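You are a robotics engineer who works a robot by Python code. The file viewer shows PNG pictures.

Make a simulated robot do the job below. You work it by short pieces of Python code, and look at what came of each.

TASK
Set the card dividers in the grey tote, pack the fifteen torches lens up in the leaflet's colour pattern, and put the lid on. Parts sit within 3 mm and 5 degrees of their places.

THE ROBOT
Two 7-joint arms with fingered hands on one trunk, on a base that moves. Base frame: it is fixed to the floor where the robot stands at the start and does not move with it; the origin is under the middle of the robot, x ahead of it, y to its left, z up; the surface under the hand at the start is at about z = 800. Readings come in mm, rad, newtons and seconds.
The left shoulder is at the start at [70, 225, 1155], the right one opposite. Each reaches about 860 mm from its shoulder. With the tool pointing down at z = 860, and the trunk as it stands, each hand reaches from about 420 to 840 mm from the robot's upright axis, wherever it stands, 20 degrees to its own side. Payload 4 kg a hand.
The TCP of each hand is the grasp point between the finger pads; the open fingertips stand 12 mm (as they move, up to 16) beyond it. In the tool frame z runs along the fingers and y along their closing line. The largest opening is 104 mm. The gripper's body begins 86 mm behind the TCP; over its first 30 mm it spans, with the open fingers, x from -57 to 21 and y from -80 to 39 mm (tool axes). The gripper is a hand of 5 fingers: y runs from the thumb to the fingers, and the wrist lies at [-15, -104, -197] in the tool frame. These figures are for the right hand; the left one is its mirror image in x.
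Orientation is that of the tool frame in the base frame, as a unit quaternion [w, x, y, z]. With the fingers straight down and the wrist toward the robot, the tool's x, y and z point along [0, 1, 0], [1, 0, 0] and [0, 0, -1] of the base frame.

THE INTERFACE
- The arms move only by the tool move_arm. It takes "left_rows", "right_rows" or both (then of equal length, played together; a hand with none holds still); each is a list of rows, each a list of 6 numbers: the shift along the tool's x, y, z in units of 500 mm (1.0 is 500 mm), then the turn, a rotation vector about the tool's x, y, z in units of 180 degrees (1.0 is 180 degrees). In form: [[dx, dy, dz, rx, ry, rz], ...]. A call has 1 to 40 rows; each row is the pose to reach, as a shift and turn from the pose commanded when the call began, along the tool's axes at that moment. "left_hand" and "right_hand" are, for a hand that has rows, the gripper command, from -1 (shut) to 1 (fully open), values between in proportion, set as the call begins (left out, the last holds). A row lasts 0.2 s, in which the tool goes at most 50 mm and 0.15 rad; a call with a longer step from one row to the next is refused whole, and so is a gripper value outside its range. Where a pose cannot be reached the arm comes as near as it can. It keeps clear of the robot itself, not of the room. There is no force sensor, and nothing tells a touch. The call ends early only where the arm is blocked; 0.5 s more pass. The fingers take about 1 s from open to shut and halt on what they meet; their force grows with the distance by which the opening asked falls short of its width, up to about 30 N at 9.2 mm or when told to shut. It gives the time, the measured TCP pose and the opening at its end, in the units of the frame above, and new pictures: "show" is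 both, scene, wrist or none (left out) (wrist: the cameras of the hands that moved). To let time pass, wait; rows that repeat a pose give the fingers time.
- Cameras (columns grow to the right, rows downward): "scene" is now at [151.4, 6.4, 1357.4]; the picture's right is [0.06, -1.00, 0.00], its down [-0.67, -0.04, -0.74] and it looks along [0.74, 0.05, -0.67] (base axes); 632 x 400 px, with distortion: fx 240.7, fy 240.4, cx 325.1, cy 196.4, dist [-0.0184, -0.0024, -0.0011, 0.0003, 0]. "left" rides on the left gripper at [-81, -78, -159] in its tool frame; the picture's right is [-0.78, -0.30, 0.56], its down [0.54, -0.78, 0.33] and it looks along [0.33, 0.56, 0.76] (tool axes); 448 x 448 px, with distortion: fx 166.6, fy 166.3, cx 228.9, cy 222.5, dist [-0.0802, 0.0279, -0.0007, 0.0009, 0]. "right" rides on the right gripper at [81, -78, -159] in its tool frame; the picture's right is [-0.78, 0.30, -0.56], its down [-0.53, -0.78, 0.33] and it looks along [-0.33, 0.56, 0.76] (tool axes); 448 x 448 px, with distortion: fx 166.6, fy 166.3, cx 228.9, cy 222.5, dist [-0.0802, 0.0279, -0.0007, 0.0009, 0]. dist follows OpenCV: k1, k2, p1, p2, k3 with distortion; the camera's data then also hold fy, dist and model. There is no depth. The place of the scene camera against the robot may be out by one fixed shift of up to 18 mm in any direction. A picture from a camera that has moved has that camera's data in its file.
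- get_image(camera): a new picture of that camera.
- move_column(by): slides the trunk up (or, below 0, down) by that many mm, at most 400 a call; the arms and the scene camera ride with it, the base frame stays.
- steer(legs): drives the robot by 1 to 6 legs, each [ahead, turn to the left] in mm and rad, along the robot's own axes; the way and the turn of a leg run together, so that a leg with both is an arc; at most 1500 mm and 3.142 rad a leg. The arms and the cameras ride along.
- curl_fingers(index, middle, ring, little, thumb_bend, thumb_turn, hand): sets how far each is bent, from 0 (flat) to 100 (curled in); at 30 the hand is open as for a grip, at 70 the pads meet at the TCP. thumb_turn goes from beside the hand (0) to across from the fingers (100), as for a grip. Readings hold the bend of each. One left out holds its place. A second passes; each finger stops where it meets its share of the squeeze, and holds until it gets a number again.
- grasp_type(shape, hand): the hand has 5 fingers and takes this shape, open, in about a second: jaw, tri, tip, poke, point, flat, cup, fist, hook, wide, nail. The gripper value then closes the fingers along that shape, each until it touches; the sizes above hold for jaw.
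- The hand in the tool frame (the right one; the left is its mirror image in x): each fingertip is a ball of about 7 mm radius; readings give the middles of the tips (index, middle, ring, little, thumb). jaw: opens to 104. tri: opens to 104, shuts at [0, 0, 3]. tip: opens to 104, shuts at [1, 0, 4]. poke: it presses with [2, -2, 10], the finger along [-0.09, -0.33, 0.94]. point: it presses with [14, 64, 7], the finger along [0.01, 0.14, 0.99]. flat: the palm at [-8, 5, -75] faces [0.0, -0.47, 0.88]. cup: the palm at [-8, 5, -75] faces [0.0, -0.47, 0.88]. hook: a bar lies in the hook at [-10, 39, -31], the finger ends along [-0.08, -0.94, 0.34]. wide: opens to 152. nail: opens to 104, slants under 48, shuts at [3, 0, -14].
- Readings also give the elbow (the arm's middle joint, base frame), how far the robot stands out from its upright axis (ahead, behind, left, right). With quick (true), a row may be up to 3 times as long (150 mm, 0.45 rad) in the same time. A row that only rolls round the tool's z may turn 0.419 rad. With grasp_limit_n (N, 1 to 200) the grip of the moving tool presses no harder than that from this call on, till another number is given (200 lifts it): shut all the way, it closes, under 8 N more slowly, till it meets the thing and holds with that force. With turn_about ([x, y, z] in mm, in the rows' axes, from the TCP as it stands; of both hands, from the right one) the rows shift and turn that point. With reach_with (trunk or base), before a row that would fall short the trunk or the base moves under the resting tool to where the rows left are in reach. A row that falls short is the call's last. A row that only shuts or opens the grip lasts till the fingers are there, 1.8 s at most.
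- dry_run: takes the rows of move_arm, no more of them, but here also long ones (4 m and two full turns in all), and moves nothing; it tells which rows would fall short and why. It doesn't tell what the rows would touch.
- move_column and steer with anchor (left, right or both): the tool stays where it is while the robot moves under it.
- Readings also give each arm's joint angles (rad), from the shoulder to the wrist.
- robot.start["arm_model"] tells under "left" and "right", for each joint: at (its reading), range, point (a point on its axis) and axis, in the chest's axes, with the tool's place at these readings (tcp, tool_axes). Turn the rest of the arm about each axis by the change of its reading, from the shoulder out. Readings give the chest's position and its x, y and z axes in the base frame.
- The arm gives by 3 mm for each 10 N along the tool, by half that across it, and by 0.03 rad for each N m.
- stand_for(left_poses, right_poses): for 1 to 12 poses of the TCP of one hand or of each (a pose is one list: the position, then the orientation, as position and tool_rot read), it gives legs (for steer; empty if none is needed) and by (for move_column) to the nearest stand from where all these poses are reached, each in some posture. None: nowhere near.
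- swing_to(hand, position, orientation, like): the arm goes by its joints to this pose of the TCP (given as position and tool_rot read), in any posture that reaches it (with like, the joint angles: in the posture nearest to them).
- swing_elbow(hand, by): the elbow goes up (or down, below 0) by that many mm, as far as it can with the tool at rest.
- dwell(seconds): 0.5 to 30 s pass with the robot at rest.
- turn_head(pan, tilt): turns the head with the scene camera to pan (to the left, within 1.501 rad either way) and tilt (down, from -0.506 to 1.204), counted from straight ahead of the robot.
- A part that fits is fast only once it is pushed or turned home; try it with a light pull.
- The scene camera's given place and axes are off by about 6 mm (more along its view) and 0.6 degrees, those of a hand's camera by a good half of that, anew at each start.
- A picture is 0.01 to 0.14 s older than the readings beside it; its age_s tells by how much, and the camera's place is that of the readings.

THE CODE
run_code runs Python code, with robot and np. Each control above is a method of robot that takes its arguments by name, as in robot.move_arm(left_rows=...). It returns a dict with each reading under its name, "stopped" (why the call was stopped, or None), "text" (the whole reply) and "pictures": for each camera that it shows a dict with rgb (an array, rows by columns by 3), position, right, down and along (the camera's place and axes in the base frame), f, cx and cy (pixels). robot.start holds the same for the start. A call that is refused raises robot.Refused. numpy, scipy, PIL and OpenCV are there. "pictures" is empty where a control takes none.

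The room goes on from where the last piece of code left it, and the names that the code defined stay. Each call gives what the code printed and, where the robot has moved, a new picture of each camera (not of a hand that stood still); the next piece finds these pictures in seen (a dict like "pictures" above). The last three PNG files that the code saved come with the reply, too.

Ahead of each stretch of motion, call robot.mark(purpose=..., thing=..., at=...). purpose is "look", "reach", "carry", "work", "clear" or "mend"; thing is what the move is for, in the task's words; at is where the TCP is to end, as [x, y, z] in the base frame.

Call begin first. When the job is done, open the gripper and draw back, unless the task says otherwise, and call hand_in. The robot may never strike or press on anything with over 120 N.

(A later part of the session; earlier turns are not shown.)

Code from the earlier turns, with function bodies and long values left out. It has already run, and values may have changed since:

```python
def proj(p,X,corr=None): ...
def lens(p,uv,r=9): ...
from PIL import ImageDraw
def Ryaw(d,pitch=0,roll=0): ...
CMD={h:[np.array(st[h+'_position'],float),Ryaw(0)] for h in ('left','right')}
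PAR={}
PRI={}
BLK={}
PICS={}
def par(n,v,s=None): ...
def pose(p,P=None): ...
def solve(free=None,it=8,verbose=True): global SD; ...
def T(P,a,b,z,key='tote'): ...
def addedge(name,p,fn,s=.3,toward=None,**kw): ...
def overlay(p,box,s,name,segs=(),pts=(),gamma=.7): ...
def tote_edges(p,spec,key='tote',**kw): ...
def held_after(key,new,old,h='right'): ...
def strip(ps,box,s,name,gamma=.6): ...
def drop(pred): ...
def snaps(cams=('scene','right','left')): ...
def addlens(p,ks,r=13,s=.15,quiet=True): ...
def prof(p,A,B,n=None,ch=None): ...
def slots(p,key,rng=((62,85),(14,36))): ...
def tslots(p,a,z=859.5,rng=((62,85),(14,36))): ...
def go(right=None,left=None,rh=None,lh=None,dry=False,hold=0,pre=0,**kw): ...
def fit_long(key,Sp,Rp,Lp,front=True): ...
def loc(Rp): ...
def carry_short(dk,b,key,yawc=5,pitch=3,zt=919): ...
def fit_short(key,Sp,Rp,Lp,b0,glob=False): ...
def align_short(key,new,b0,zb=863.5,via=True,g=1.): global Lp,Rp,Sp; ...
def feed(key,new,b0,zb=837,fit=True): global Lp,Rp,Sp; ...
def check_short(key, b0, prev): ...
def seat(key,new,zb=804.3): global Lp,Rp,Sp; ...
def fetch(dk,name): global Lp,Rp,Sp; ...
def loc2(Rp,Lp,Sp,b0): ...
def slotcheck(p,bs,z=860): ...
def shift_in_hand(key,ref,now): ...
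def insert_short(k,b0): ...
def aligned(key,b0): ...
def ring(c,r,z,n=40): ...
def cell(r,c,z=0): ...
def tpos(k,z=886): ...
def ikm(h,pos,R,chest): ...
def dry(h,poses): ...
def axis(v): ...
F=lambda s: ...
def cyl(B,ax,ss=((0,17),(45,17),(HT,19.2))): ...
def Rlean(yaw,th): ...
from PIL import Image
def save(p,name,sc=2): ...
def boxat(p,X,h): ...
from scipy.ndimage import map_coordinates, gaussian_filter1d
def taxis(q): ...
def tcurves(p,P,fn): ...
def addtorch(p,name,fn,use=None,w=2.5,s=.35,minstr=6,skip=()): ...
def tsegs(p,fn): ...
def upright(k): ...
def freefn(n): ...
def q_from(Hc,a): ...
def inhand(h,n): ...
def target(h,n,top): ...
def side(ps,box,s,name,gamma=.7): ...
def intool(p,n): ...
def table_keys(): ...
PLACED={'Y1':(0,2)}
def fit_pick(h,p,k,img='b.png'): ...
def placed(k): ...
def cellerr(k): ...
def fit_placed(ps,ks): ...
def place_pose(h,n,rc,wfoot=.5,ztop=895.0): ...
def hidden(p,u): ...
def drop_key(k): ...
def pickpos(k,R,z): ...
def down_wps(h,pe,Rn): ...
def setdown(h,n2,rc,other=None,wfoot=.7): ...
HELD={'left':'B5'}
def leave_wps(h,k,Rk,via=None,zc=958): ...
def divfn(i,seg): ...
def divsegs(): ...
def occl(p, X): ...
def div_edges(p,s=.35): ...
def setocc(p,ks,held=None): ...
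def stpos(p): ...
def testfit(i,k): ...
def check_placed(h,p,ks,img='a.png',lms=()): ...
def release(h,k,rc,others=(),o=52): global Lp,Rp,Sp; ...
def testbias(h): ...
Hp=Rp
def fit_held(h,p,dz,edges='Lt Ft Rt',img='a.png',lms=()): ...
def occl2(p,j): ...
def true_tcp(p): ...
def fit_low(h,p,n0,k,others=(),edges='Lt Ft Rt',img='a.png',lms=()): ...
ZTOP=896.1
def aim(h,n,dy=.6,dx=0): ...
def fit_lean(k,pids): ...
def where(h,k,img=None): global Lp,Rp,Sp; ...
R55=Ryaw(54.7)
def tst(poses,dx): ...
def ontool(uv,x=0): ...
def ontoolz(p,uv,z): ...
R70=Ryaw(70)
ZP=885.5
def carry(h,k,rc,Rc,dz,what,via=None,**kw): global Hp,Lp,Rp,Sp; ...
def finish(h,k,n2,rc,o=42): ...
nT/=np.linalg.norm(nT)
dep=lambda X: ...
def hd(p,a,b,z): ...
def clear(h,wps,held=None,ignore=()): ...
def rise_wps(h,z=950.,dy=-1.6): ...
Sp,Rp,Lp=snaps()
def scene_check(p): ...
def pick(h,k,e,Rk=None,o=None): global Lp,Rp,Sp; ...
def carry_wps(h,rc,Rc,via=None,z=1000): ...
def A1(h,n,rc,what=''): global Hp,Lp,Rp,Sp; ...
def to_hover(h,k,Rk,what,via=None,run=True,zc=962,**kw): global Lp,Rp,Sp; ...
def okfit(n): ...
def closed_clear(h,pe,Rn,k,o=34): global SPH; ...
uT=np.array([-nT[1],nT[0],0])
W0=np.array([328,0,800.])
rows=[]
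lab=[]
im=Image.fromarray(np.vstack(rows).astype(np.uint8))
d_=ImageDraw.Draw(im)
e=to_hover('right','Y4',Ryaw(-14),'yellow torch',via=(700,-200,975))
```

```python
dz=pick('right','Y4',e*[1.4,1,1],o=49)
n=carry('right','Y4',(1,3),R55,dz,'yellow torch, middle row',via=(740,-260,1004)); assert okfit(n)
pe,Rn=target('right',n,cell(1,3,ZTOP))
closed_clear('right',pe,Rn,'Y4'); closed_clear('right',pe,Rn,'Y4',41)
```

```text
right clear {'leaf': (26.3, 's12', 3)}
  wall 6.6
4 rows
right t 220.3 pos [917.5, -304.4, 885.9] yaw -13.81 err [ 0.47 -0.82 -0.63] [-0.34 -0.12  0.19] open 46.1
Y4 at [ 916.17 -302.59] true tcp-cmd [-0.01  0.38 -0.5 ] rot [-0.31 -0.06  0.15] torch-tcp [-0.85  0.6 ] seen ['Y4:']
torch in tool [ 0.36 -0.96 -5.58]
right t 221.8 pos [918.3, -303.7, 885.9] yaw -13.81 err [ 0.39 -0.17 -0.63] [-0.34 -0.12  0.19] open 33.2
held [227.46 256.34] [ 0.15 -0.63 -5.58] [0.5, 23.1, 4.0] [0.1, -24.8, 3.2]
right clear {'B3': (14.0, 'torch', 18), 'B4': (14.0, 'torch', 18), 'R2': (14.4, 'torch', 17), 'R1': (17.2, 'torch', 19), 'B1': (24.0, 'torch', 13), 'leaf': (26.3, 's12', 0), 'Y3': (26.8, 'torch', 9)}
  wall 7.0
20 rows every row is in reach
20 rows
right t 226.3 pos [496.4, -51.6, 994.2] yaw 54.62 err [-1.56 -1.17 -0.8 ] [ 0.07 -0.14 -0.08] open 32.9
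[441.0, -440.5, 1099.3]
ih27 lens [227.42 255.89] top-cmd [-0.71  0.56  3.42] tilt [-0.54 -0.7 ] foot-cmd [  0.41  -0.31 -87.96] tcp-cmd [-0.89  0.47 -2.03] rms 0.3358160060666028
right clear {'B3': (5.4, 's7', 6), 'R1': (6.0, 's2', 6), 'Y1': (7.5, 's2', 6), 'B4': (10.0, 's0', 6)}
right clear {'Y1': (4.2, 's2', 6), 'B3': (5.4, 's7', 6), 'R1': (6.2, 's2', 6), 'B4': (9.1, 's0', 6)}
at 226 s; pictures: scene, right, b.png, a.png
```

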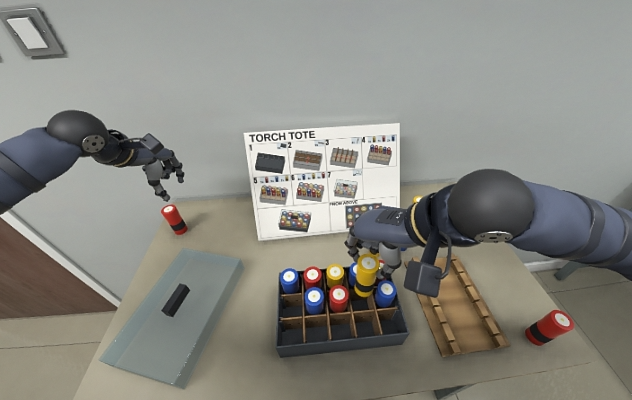

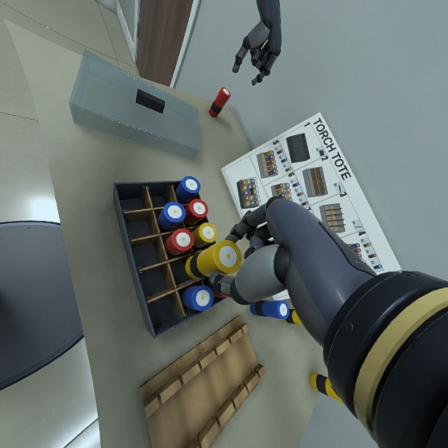

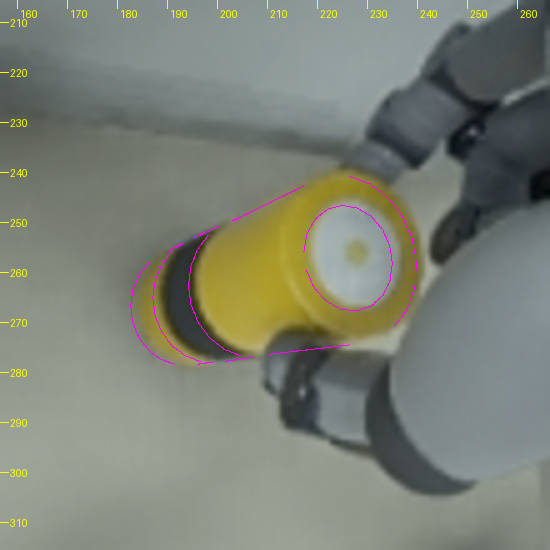

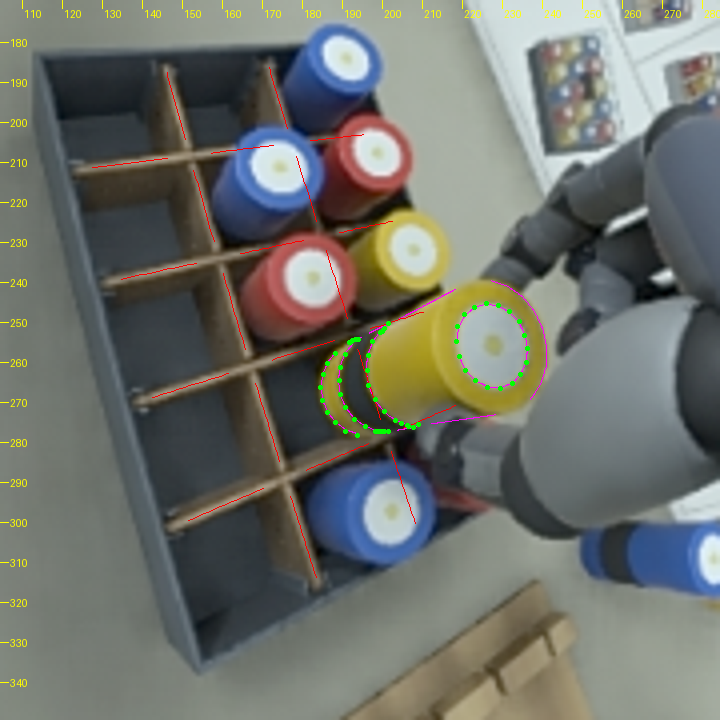

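```python
n2=A1('right',n,(1,3))
PF=finish('right','Y4',n2,(1,3),o=42)
def rise_wps(h,z=950.,dy=None):
    p0,R0=CMD[h]
    if dy is None:
        tp,_=true_tcp(PF); uv=lens(PF,(229,257) if h=='right' else (224,255),17); y=ontoolz(PF,uv,tp[2]-896.6)[1]
        ft=PF['st'][h+'_fingertips']; dy=float(np.clip(y-(ft[0][1]+ft[4][1])/2-.3,-2,2)); print('rise shift',round(dy,1))
    s=R0[:,1]*dy; return [(p0+s+[0,0,3],R0,1.5,5),(np.array([p0[0]+s[0],p0[1]+s[1],z]),R0,26,18)]
```

```text
7 rows
right t 228.0 pos [496.3, -52.9, 893.5] yaw 54.47 err [-0.47 -0.39 -2.74] [-0.09  0.15 -0.23] open 32.9
ih28 top-cell [ -0.74  -0.3  899.95] tilt [-0.14  0.21] foot-cell [ -1.08  -0.53 808.55] slip [ 0.04 -0.04  0.11] p [-0.67  0.11  1.1 ]
right t 228.7 pos [497.8, -52.6, 891.6] yaw 54.47 err [ 0.05 -0.55 -0.79] [-0.24  0.07 -0.23] open 32.9
moved [ 0.98  0.46 -3.85]
Y4 lens [227.75 255.96] cell error [ 1.  -0.2] tcp-cmd [-0.35  0.24 -1.29]
right t 230.7 pos [497.7, -52.7, 891.8] yaw 54.47 err [-0.05 -0.65 -0.59] [-0.24  0.07 -0.23] open 40.6
[-0.4, 27.5, 3.8] [-0.5, -29.0, 2.2]
Y4 lens [226.76 257.04] cell error [-0.5 -0.9] tcp-cmd [-0.36  0.23 -0.99]
at 231 s; pictures: scene, right, a.png
```

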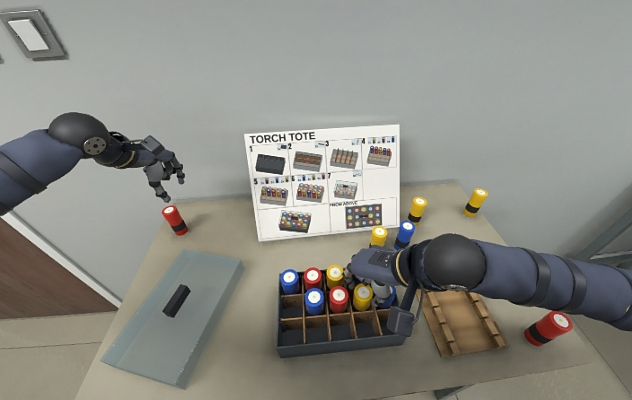

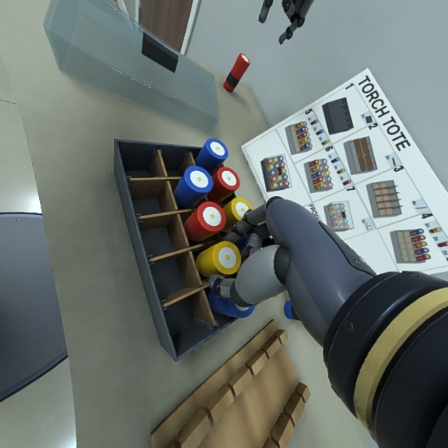

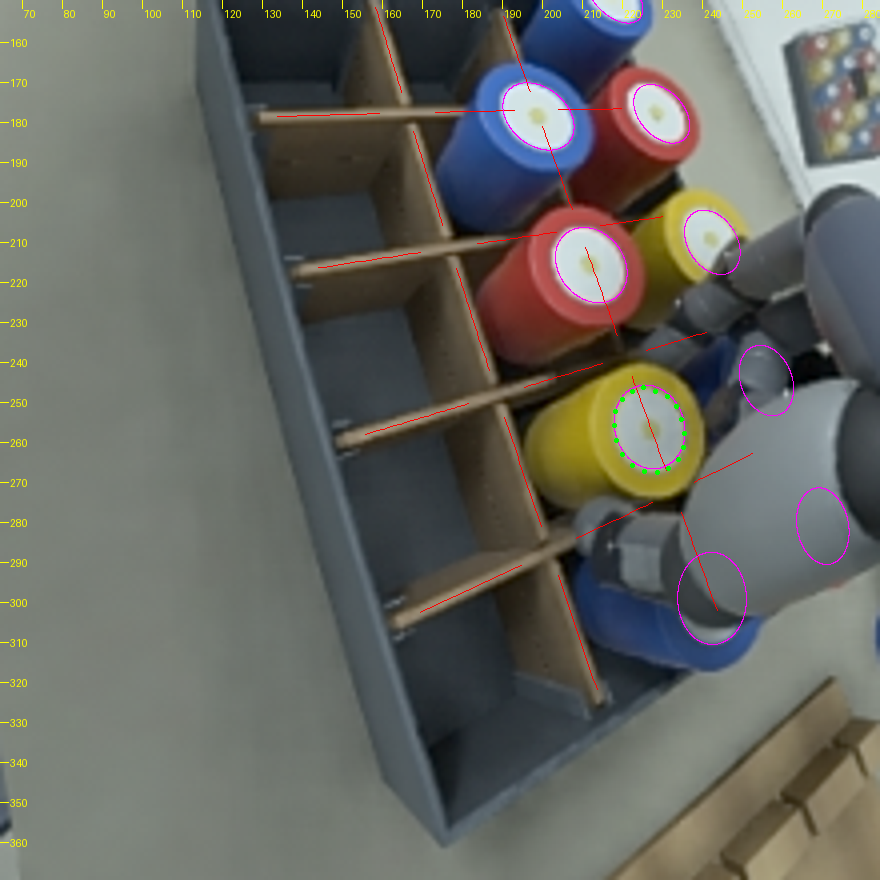

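```python
e=to_hover('right','Y5',Ryaw(22),'yellow torch')
dz=pick('right','Y5',e,o=51)
n=carry('right','Y5',(1,0),R55,dz,'yellow torch, middle row',via=(620,-110,1004)); assert okfit(n)
pe,Rn=target('right',n,cell(1,0,ZTOP)); closed_clear('right',pe,Rn,'Y5',42)
```

```text
rise shift -1.2
right clear {'Y1': (0.6, 's2', 0), 'B3': (5.9, 's7', 0), 'R1': (7.1, 's2', 0), 'B4': (8.5, 's0', 0)}
19 rows every row is in reach
every row is in reach
19 rows
right t 234.9 pos [834.6, -414.7, 925.6] yaw 22.02 err [-1.45  1.76  0.6 ] [-0.32  0.35  0.02] open 41.0
Y5 at [ 833.92 -416.9 ] true tcp-cmd [-1.21  3.04 -0.29] rot [-0.38  0.23 -0.12] torch-tcp [-0.93 -3.49] seen ['Y3:', 'Y5:']
{'Y1': [-0.2, 1.1], 'R5': [-2.2, 0.7], 'B4': [0.1, -0.2], 'B5': [-1.7, 1.0], 'R2': [0.1, -0.5], 'R1': [-1.1, 0.1], 'B3': [-0.2, 0.5], 'B2': [-0.6, 0.1], 'Y4': [-0.6, -0.9]}
right clear {}
4 rows
right t 236.1 pos [835.6, -418.4, 886.2] yaw 21.86 err [-0.71 -0.35  0.53] [-0.38  0.26 -0.14] open 50.1
Y5 at [ 833.95 -416.92] true tcp-cmd [-0.46  0.51 -0.18] rot [-0.28  0.29 -0.09] torch-tcp [-1.9   0.62] seen ['Y3:', 'Y5:']
torch in tool [ 1.27 -1.57 -6.1 ]
right t 236.9 pos [836.3, -418.1, 886.4] yaw 22.01 err [ 0.22 -1.21  0.73] [-0.6   0.13  0.02] open 33.0
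held [227.2  256.97] [ 0.47 -1.69 -6.1 ] [0.0, 23.2, 4.5] [0.3, -26.5, 3.1]
right clear {'B2': (14.0, 'torch', 20), 'B5': (15.1, 'torch', 20), 'R5': (15.2, 'torch', 19), 'Y1': (16.5, 'torch', 18), 'B4': (17.9, 'torch', 17), 'R1': (18.2, 'torch', 18), 'R2': (21.4, 'torch', 15), 'B1': (26.8, 'torch', 11), 'Y2': (26.9, 'torch', 13)}
22 rows every row is in reach
22 rows
right t 241.7 pos [471.1, 93.3, 991.5] yaw 54.72 err [-2.13 -1.18 -3.5 ] [-0.25 -0.04  0.02] open 30.3
[518.6, -285.0, 1111.6]
ih29 lens [227.24 257.  ] top-cmd [-1.68 -1.78  2.09] tilt [0.06 0.21] foot-cmd [ -2.01  -1.68 -89.31] tcp-cmd [-0.97 -0.71 -3.84] rms 0.309754292717127
right clear {'B2': (6.2, 's7', 6), 'B5': (9.0, 's0', 6)}
at 242 s; pictures: scene, right, b.png, a.png
```

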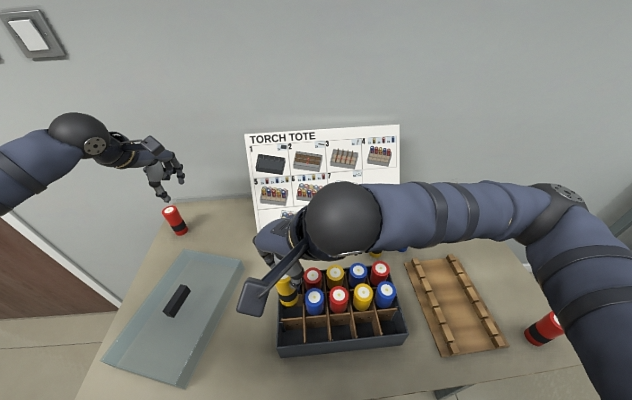

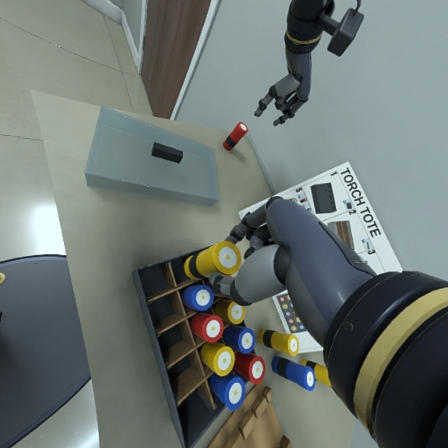

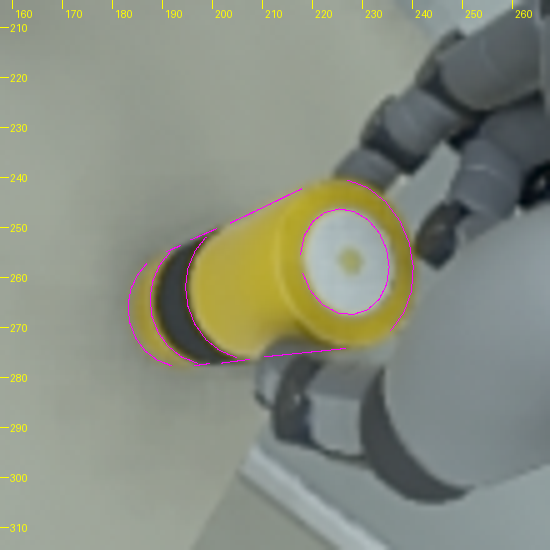

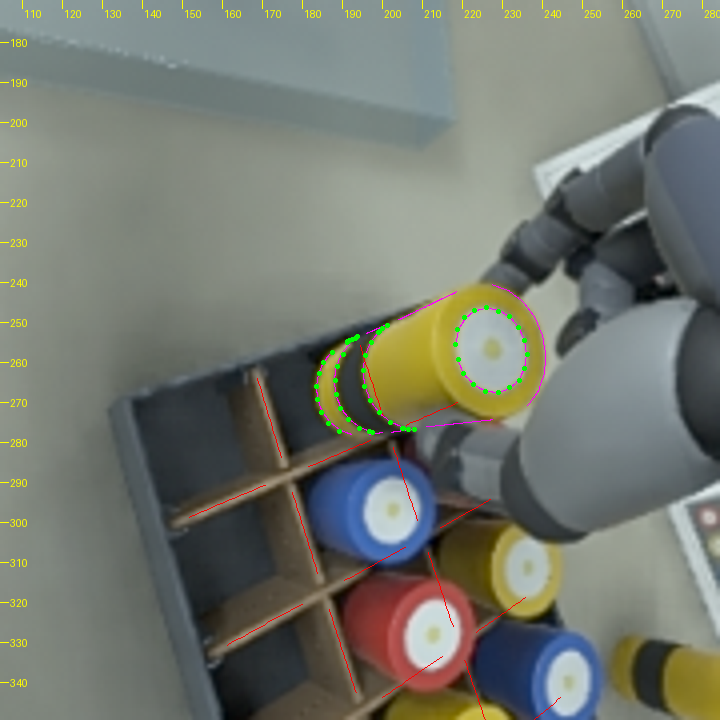

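```python
def A1(h,n,rc,what=''):
    global Sp,Rp,Lp,Hp
    pe,Rn=target(h,n,cell(*rc,ZTOP+5)); pe=pe+np.array([.6,.6,.3])*(true_tcp(Hp)[0]-CMD[h][0]-[0,.3,0])
    r=go(**{h:down_wps(h,pe,Rn)}); H0=Hp
    Sp,Rp,Lp=snaps(); Hp=Rp if h=='right' else Lp
    return fit_low(h,Hp,(H0,n),rc)
n2=A1('right',n,(1,0))
PF=finish('right','Y5',n2,(1,0),o=44)
```

```text
7 rows
right t 243.5 pos [473.1, 95.4, 894.9] yaw 54.62 err [-0.21  1.22 -2.98] [-0.16  0.07 -0.09] open 31.6
ih30 top-cell [ -0.51   0.19 901.51] tilt [0.14 0.06] foot-cell [ -0.61   0.42 810.11] slip [-0.56 -0.09 -0.36] p [ 0.48  0.86 -0.14]
right t 244.2 pos [472.7, 94.0, 889.9] yaw 54.73 err [-1.19  0.17 -2.57] [-0.05  0.03  0.02] open 31.6
moved [ 0.58 -0.35 -5.41]
Y5 lens [226.95 257.03] cell error [-0.1  0. ] tcp-cmd [-0.7   0.17 -1.79]
right t 246.4 pos [472.7, 94.0, 890.2] yaw 54.73 err [-1.19  0.17 -2.27] [-0.05  0.03  0.02] open 42.3
[0.3, 29.1, 3.5] [0.0, -30.1, 2.8]
Y5 lens [227.34 256.65] cell error [0.7 0.2] tcp-cmd [-0.67  0.18 -1.56]
at 246 s; pictures: scene, right, a.png
```

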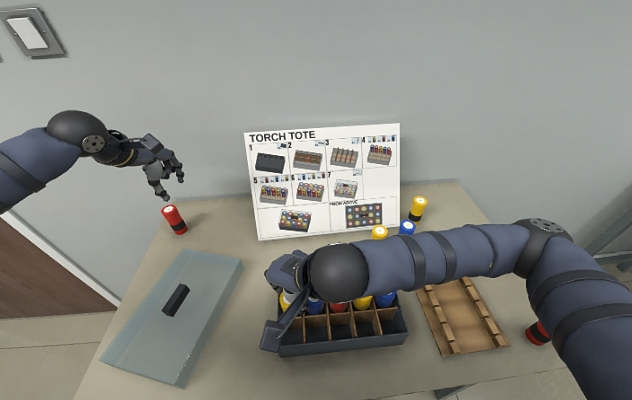

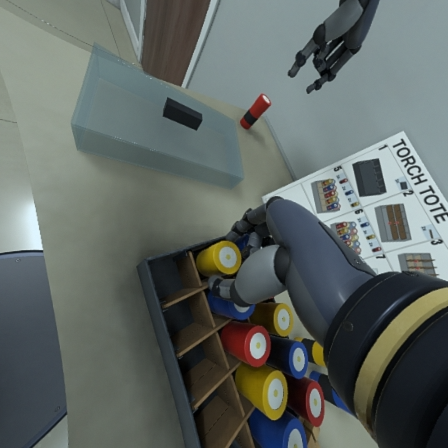

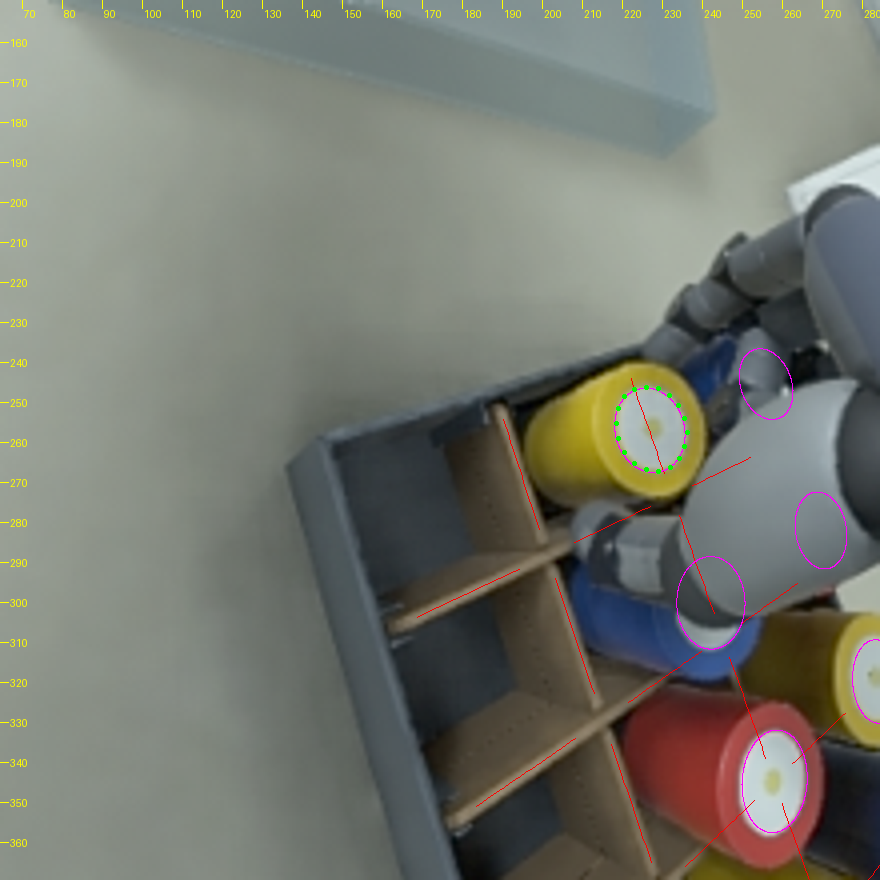

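```python
par('lid',[468,340,-7.2]); par('ldim',[259,161.5,845.5]); par('hdl',[0,0,70,14,866])
def LT(P,a,b,z,key='lid'): return T(P,a,b,z,key)
def lidsegs(P=None,key='lid',dz=0):
    P=PAR if P is None else P; L,W,z=P['ldim']; s=[]; C=[(1,1),(1,-1),(-1,-1),(-1,1)]; ha,hb,hl,hw,hz=P['hdl']
    for i in range(4):
        a,b=C[i],C[(i+1)%4]
        for zz,col in ((z,(255,0,255)),(800.2,(255,255,0))): s.append((LT(P,a[0]*L/2,a[1]*W/2,zz+dz,key),LT(P,b[0]*L/2,b[1]*W/2,zz+dz,key),col))
        for zz in (hz,z): s.append((LT(P,ha+a[0]*hl/2,hb+a[1]*hw/2,zz+dz,key),LT(P,ha+b[0]*hl/2,hb+b[1]*hw/2,zz+dz,key),(255,0,0)))
    return s
Rl=PF; Ll=PICS['L61']; print(Rl['id'])
overlay(Rl,(60,30,260,200),5,'a.png',lidsegs()); overlay(Ll,(255,195,448,448),4,'b.png',lidsegs()); overlay(PICS['S80'],(90,240,260,400),6,'c.png',lidsegs());
```

```text
R107
at 246 s; pictures: a.png, b.png, c.png
```

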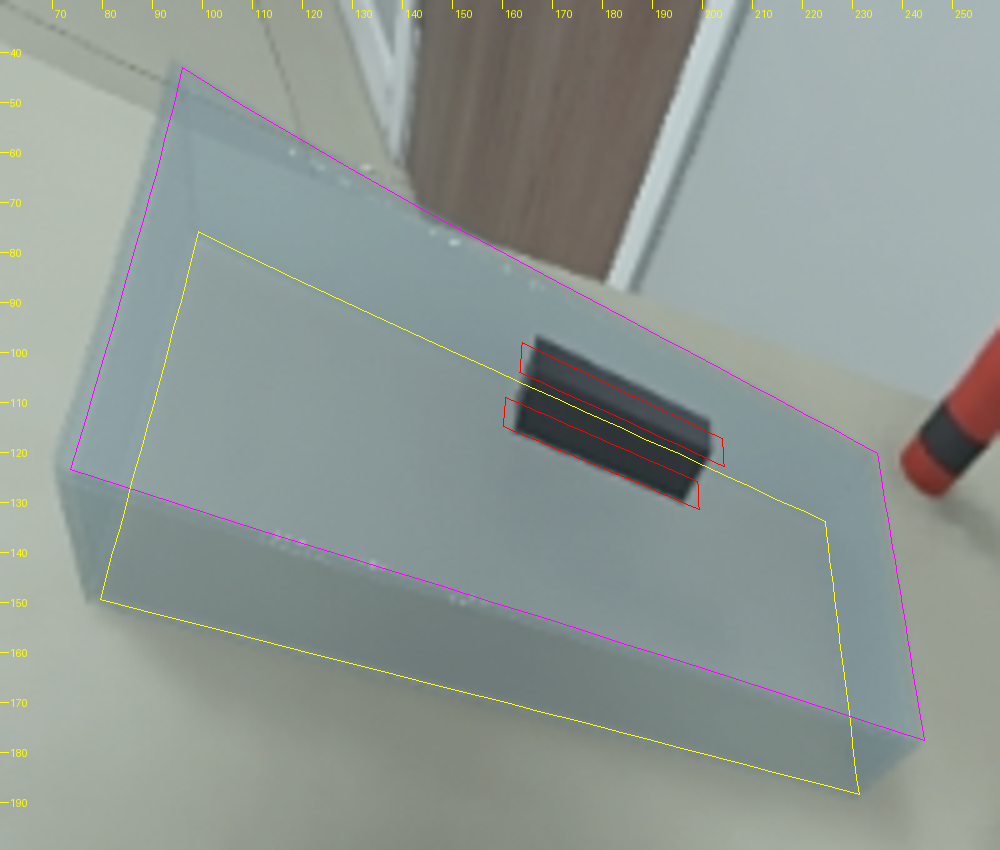

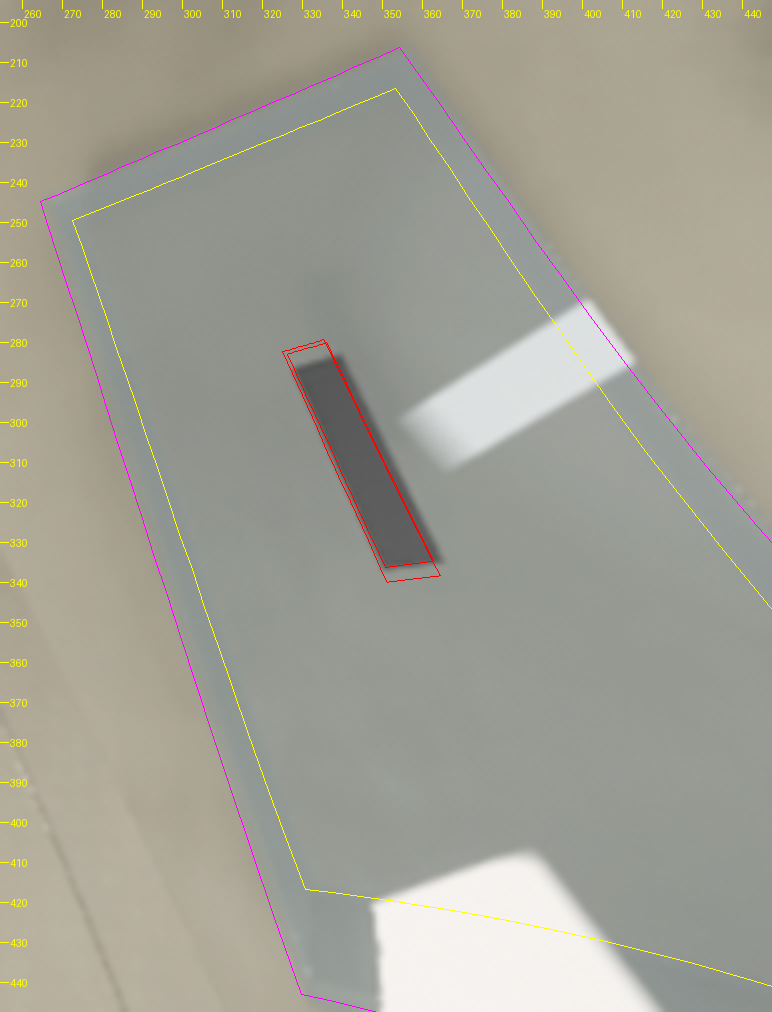

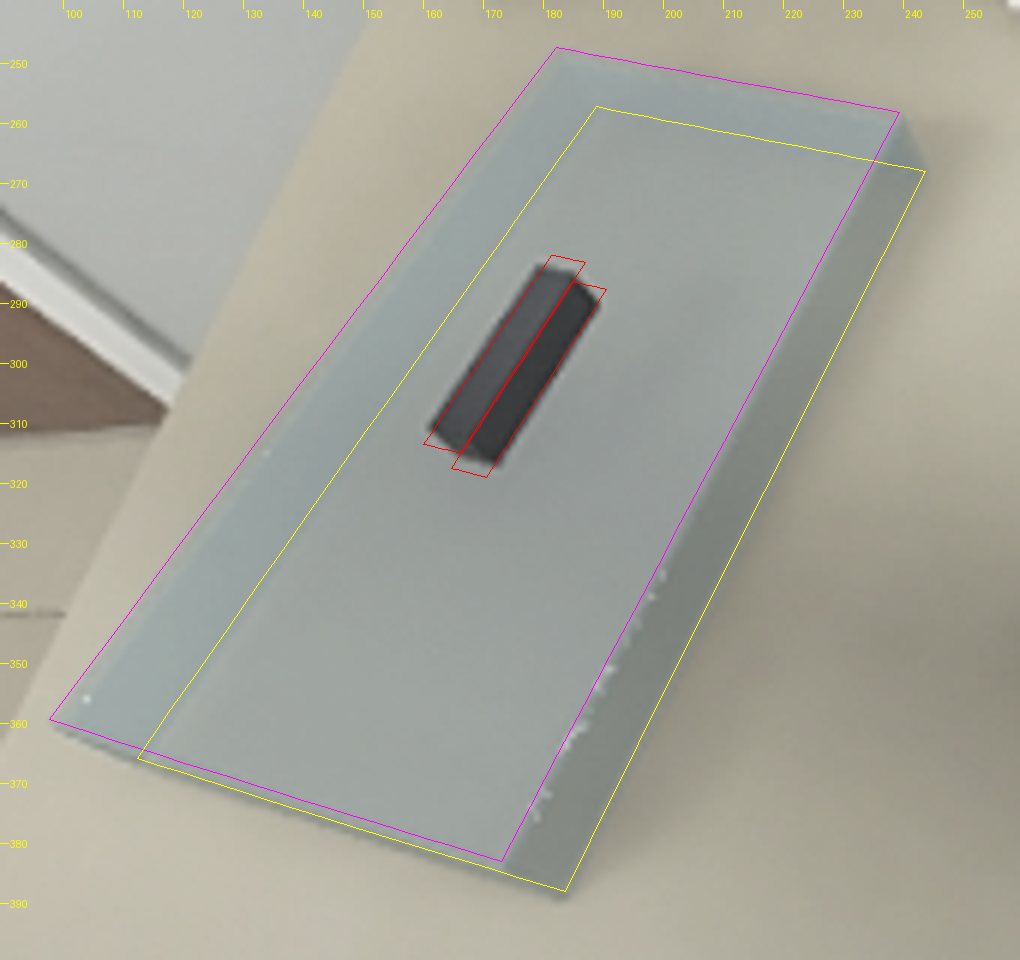

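```python
def box_edges(p,name,fn,inward_pol,w=2.5,s=.4,nb=5,t0=.08,t1=.92,skip=(),**kw):
    # fn(P,sa,sb,sz) gives a corner; silhouette edges only
    t,_=pose(p); c=np.mean([fn(PAR,a,b,z) for a in(1,-1) for b in (1,-1) for z in (1,-1)],0)
    axs=[fn(PAR,1,1,1)-fn(PAR,-1,1,1),fn(PAR,1,1,1)-fn(PAR,1,-1,1),fn(PAR,1,1,1)-fn(PAR,1,1,-1)]
    front=lambda k,sg:(t-(c+sg*axs[k]/2))@(sg*axs[k])>0
    for b in [b for b in BLK if b[0]==p['id'] and b[1].startswith(name)]: BLK.pop(b)
    pts=[]
    for k in range(3):
        i,j=[m for m in range(3) if m!=k]
        for si in(1,-1):
            for sj in(1,-1):
                if front(i,si)==front(j,sj): continue
                def f(P,k=k,i=i,j=j,si=si,sj=sj):
                    v=[0,0,0]; v[i]=si;v[j]=sj; v[k]=-1; A=fn(P,*v); v[k]=1; return A,fn(P,*v)
                A,B=f(PAR); U=proj(p,np.array([A,B])); nm='%s%d%d%d'%(name,k,si,sj)
                if nm[len(name):] in skip or np.linalg.norm(U[1]-U[0])<5 or min((A-t)@pose(p)[1][:,2],(B-t)@pose(p)[1][:,2])<20: continue
                n_=int(np.clip(np.linalg.norm(U[1]-U[0])/10,1,nb)); tw=(c-(A+B)/2); tw=tw/np.linalg.norm(tw)*inward_pol
                sh=np.linalg.norm(U[1]-U[0])<16
                pts+=addedge(nm,p,f,s=s,toward=tw,w=w,nb=n_,t0=.25 if sh else t0,t1=.75 if sh else t1,**kw)
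    return pts
lidc=lambda P,a,b,z:LT(P,a*P['ldim'][0]/2,b*P['ldim'][1]/2,P['ldim'][2] if z>0 else P['z0'][0])
hdlc=lambda P,a,b,z:LT(P,P['hdl'][0]+a*P['hdl'][2]/2,P['hdl'][1]+b*P['hdl'][3]/2,P['hdl'][4] if z>0 else P['ldim'][2])
PAR['lid'][:]=[466.5,339.5,-7.2]; PAR['ldim'][:]=[262,164,845.5]; PAR['hdl'][:]=[0,0,62,14,867.5]
LP=['R107','R104','R93','L61','S80','S44','L50','L1','S0']; LP=[i for i in LP if i in PICS]; LPT={}
for it in range(4):
    for i in LP:
        p=PICS[i]; w=2.2 if it<2 else 1.5
        LPT[i]=box_edges(p,'lid',lidc,1,w=w,ch=(-1,0,1),minstr=2.5,s=.5)+box_edges(p,'hdl',hdlc,-1,w=w,minstr=10,s=.3)
    solve(free=['lid','ldim','hdl']+['p_'+i for i in LP],verbose=False)
for k in('lid','ldim','hdl'): print(k,PAR[k],SD[k])
for i in LP: print(i,PAR['p_'+i][:3],len(LPT[i]),np.sqrt(np.mean(np.concatenate([np.atleast_1d(f(PAR)) for k,(f,s) in BLK.items() if k[0]==i and k[1][:3] in('lid','hdl')])**2)))
overlay(Rl,(60,30,260,200),5,'a.png',lidsegs(),LPT['R107']); overlay(Ll,(255,195,448,448),4,'b.png',lidsegs(),LPT['L61']); overlay(PICS['S80'],(90,240,260,400),6,'c.png',lidsegs(),LPT['S80']);
```

```text
lid [465.52 337.65  -7.28] [0.17 0.19 0.08]
ldim [258.64 161.36 847.12] [0.31 0.32 0.3 ]
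hdl [  0.18   0.61  59.71  15.67 871.12] [0.15 0.14 0.19 0.16 0.3 ]
R107 [-0.12  0.41 -0.06] 33 0.20732751587663217
R104 [-0.88  1.53  1.59] 31 0.16061524427408638
R93 [-1.21 -0.39  0.69] 34 0.15518678401549427
L61 [0.54 0.7  0.14] 27 0.20776315742290088
S80 [-0.84 -0.59 -0.47] 32 0.17035427233316014
S44 [-0.67  0.27 -0.31] 30 0.18047143781153044
L50 [-0.03 -0.12  0.02] 20 0.2811823857031191
L1 [ 0.72 -0.45 -0.44] 28 0.245224051215368
S0 [-0.14 -0.24 -0.25] 30 0.17688962132647268
at 246 s; pictures: a.png, b.png, c.png
```

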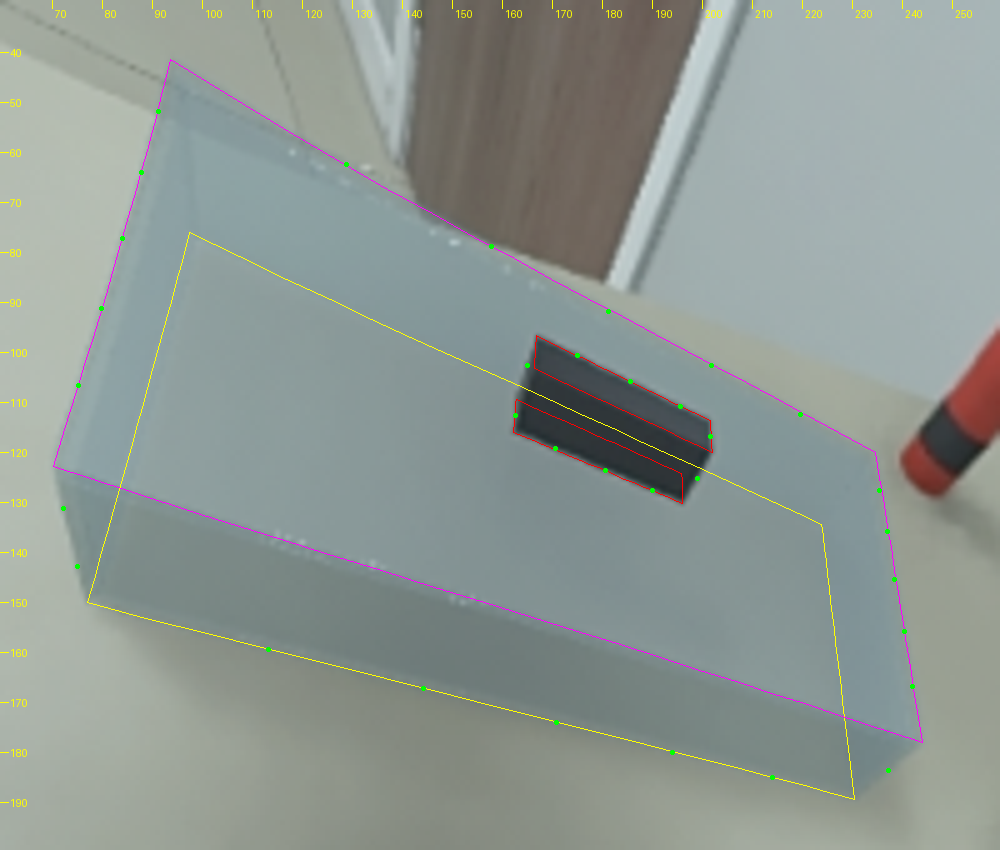

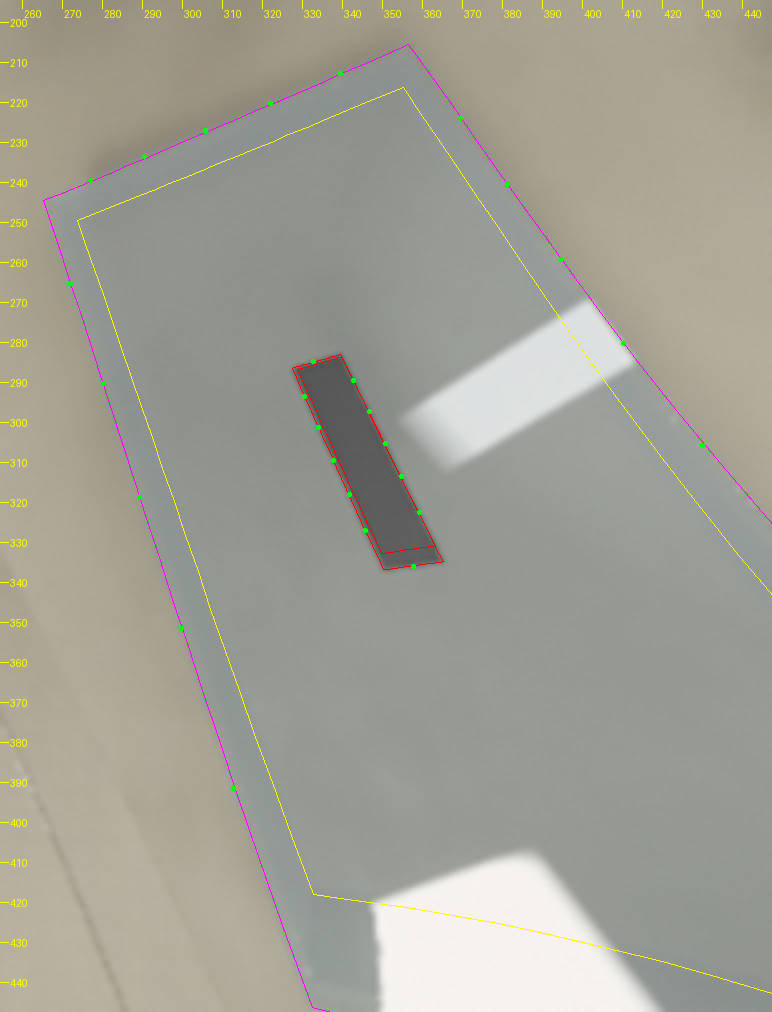

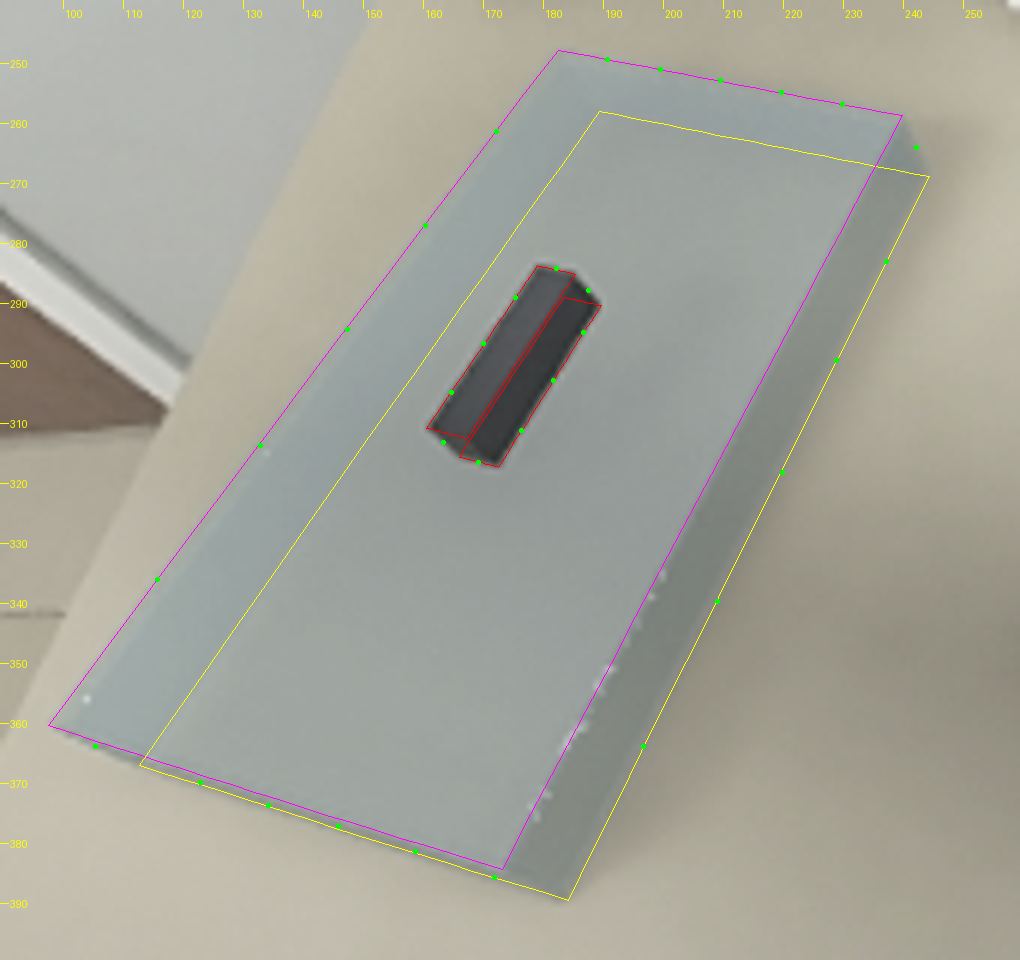

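```python
def tst2(h,poses,back):
    t=dry(h,[(np.array(p,float)+[back,0,0],R) for p,R in poses])[0]; return 'ok' if t.startswith('every') else t[22:120]
LC=np.array([465.6,338.,0]); TC=np.array([*PAR['tote'][:2],0])
for back in (100,126):
    print('back',back)
    for k,yw in (('Y3',10),('Y3',25),('B1',35),('B1',50),('Y2',35),('Y2',50),('R3',40),('R3',55)):
        print(k,yw,tst2('right',[(tpos(k,1000)*[0,0,1]+[520,-200,0],Ryaw(yw)),(tpos(k,958),Ryaw(yw)),(tpos(k,884),Ryaw(yw)),(tpos(k,1000),Ryaw(yw))],back))
    for c in range(1,5): print('front',c,[tst2('right',[(np.array([560,-200,1000.]),Ryaw(40)),(cell(2,c,993),R),(cell(2,c,940),R),(cell(2,c,888),R)],back) for R in (R55,R70)])
    print('R4',tst2('left',[(tpos('R4',960),Ryaw(-10)),(tpos('R4',884),Ryaw(-10)),(tpos('R4',1000),Ryaw(-10))],back))
    print('lid pick',tst2('left',[(LC+[40,0,1000],Ryaw(-50)),(LC+[0,0,950],Ryaw(-97.3)),(LC+[0,0,860],Ryaw(-97.3)),(LC+[0,0,990],Ryaw(-97.3)),(LC+[10,-80,990],Ryaw(-60))],back))
```

```text
back 100
Y3 10 ok
Y3 25 ok
B1 35 ok
B1 50 ok
Y2 35 ok
Y2 50 ok
R3 40 ok
R3 55 ok
front 1 ['ok', 'ok']
front 2 ['ok', 'ok']
front 3 ['ok', 'ok']
front 4 ['ok', 'ok']
R4 ok
lid pick ok
back 126
Y3 10 ok
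Y3 25 ok
B1 35 ok
B1 50 ok
Y2 35 ok
Y2 50 ok
R3 40 ok
R3 55 ok
front 1 ['ok', 'ok']
front 2 ['ok', 'ok']
front 3 ['ok', 'ok']
front 4 ['ok', 'ok']
R4 ok
lid pick ok
at 246 s; pictures: scene
```

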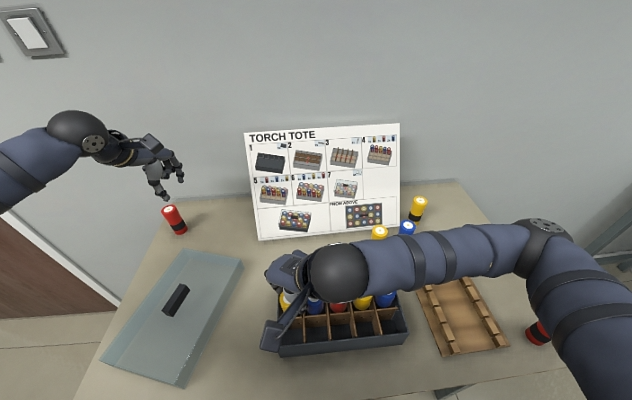

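```python
YOh={'right':1.8,'left':-.4}
def pickp(h,k,R,z): return tpos(k,z)+R[:,1]*YOh[h]*np.array([1,1,0])
R25=Ryaw(25); RL=Ryaw(-10)
wr=rise_wps('right',955)+[(np.array([620,-70,968.]),Ryaw(40),80,42),(pickp('right','Y3',R25,962),R25,28,40),(pickp('right','Y3',R25,925),R25,0,16)]
wl=[(pickp('left','R4',RL,955),RL,20,20),(pickp('left','R4',RL,925),RL,0,16)]
clear('right',wr+[(pickp('right','Y3',R25,ZP),R25,0,13)],ignore=['Y5','Y3']); clear('left',wl); r=go(right=wr,left=wl,dry=True); assert r['text'].startswith('every')
robot.mark(purpose='reach',thing='yellow torch (right hand) and red torch (left hand)',at=[float(x) for x in tpos('Y3',ZP)])
r=go(right=wr,left=wl); Sp,Rp,Lp=snaps()
eR=fit_pick('right',Rp,'Y3',img='a.png'); eL=fit_pick('left',Lp,'R4')
def scene_all():
    PRI['p_'+Sp['id']][1][:]=[2,2,2,.003,.003,.003]
    addlens(Sp,[j for j in table_keys() if j not in HELD.values()],r=8); setocc(Sp,list(PLACED))
    for it in range(2): tote_edges(Sp,'Ft Fb Lt Rt',t0=.1,t1=.9,nb=8); solve(free=['p_'+Sp['id']],verbose=False)
    scene_check(Sp)
scene_all()
```

```text
rise shift -0.9
right clear {'B2': (5.7, 's7', 0), 'B5': (8.2, 's0', 0), 'leaf': (16.7, 's15', 19)}
left clear {'R4': (25.2, 's0', 6)}
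17 rows every row is in reach
17 rows
right t 250.2 pos [784.0, -226.0, 923.4] yaw 24.91 err [ 0.55 -0.57 -1.6 ] [-0.29  0.18 -0.09] open 42.9
left t 250.2 pos [691.5, 474.9, 924.4] yaw -9.82 err [-3.1   1.16 -0.6 ] [-0.06  0.25  0.18] open 51.0
code66:8: RuntimeWarning: invalid value encountered in sqrt
  k=(rr/D)[:,None]; return B+ss[:,None]*a+rr[:,None]*(k*e1+sg*np.sqrt(1-k*k)*e2)
Y3 at [ 781.67 -226.17] true tcp-cmd [-0.53  0.48 -0.75] rot [-0.31  0.22  0.02] torch-tcp [-1.25 -1.22] seen ['Y2:', 'B1:', 'Y3:']
R4 at [695.13 473.7 ] true tcp-cmd [-4.32  0.97 -1.98] rot [-0.08  0.14  0.23] torch-tcp [ 4.85 -1.01] seen ['R4:']
{'Y1': [-0.1, 1.1], 'R5': [-2.1, 0.5], 'B4': [0.0, -0.4], 'B5': [-1.7, 0.9], 'R2': [0.1, -0.5], 'R1': [-1.2, -0.1], 'B3': [-0.2, 0.5], 'B2': [-0.7, 0.0], 'Y4': [-0.7, -0.9], 'Y5': [0.7, 0.1]}
at 250 s; pictures: scene, right, left, a.png, b.png
```

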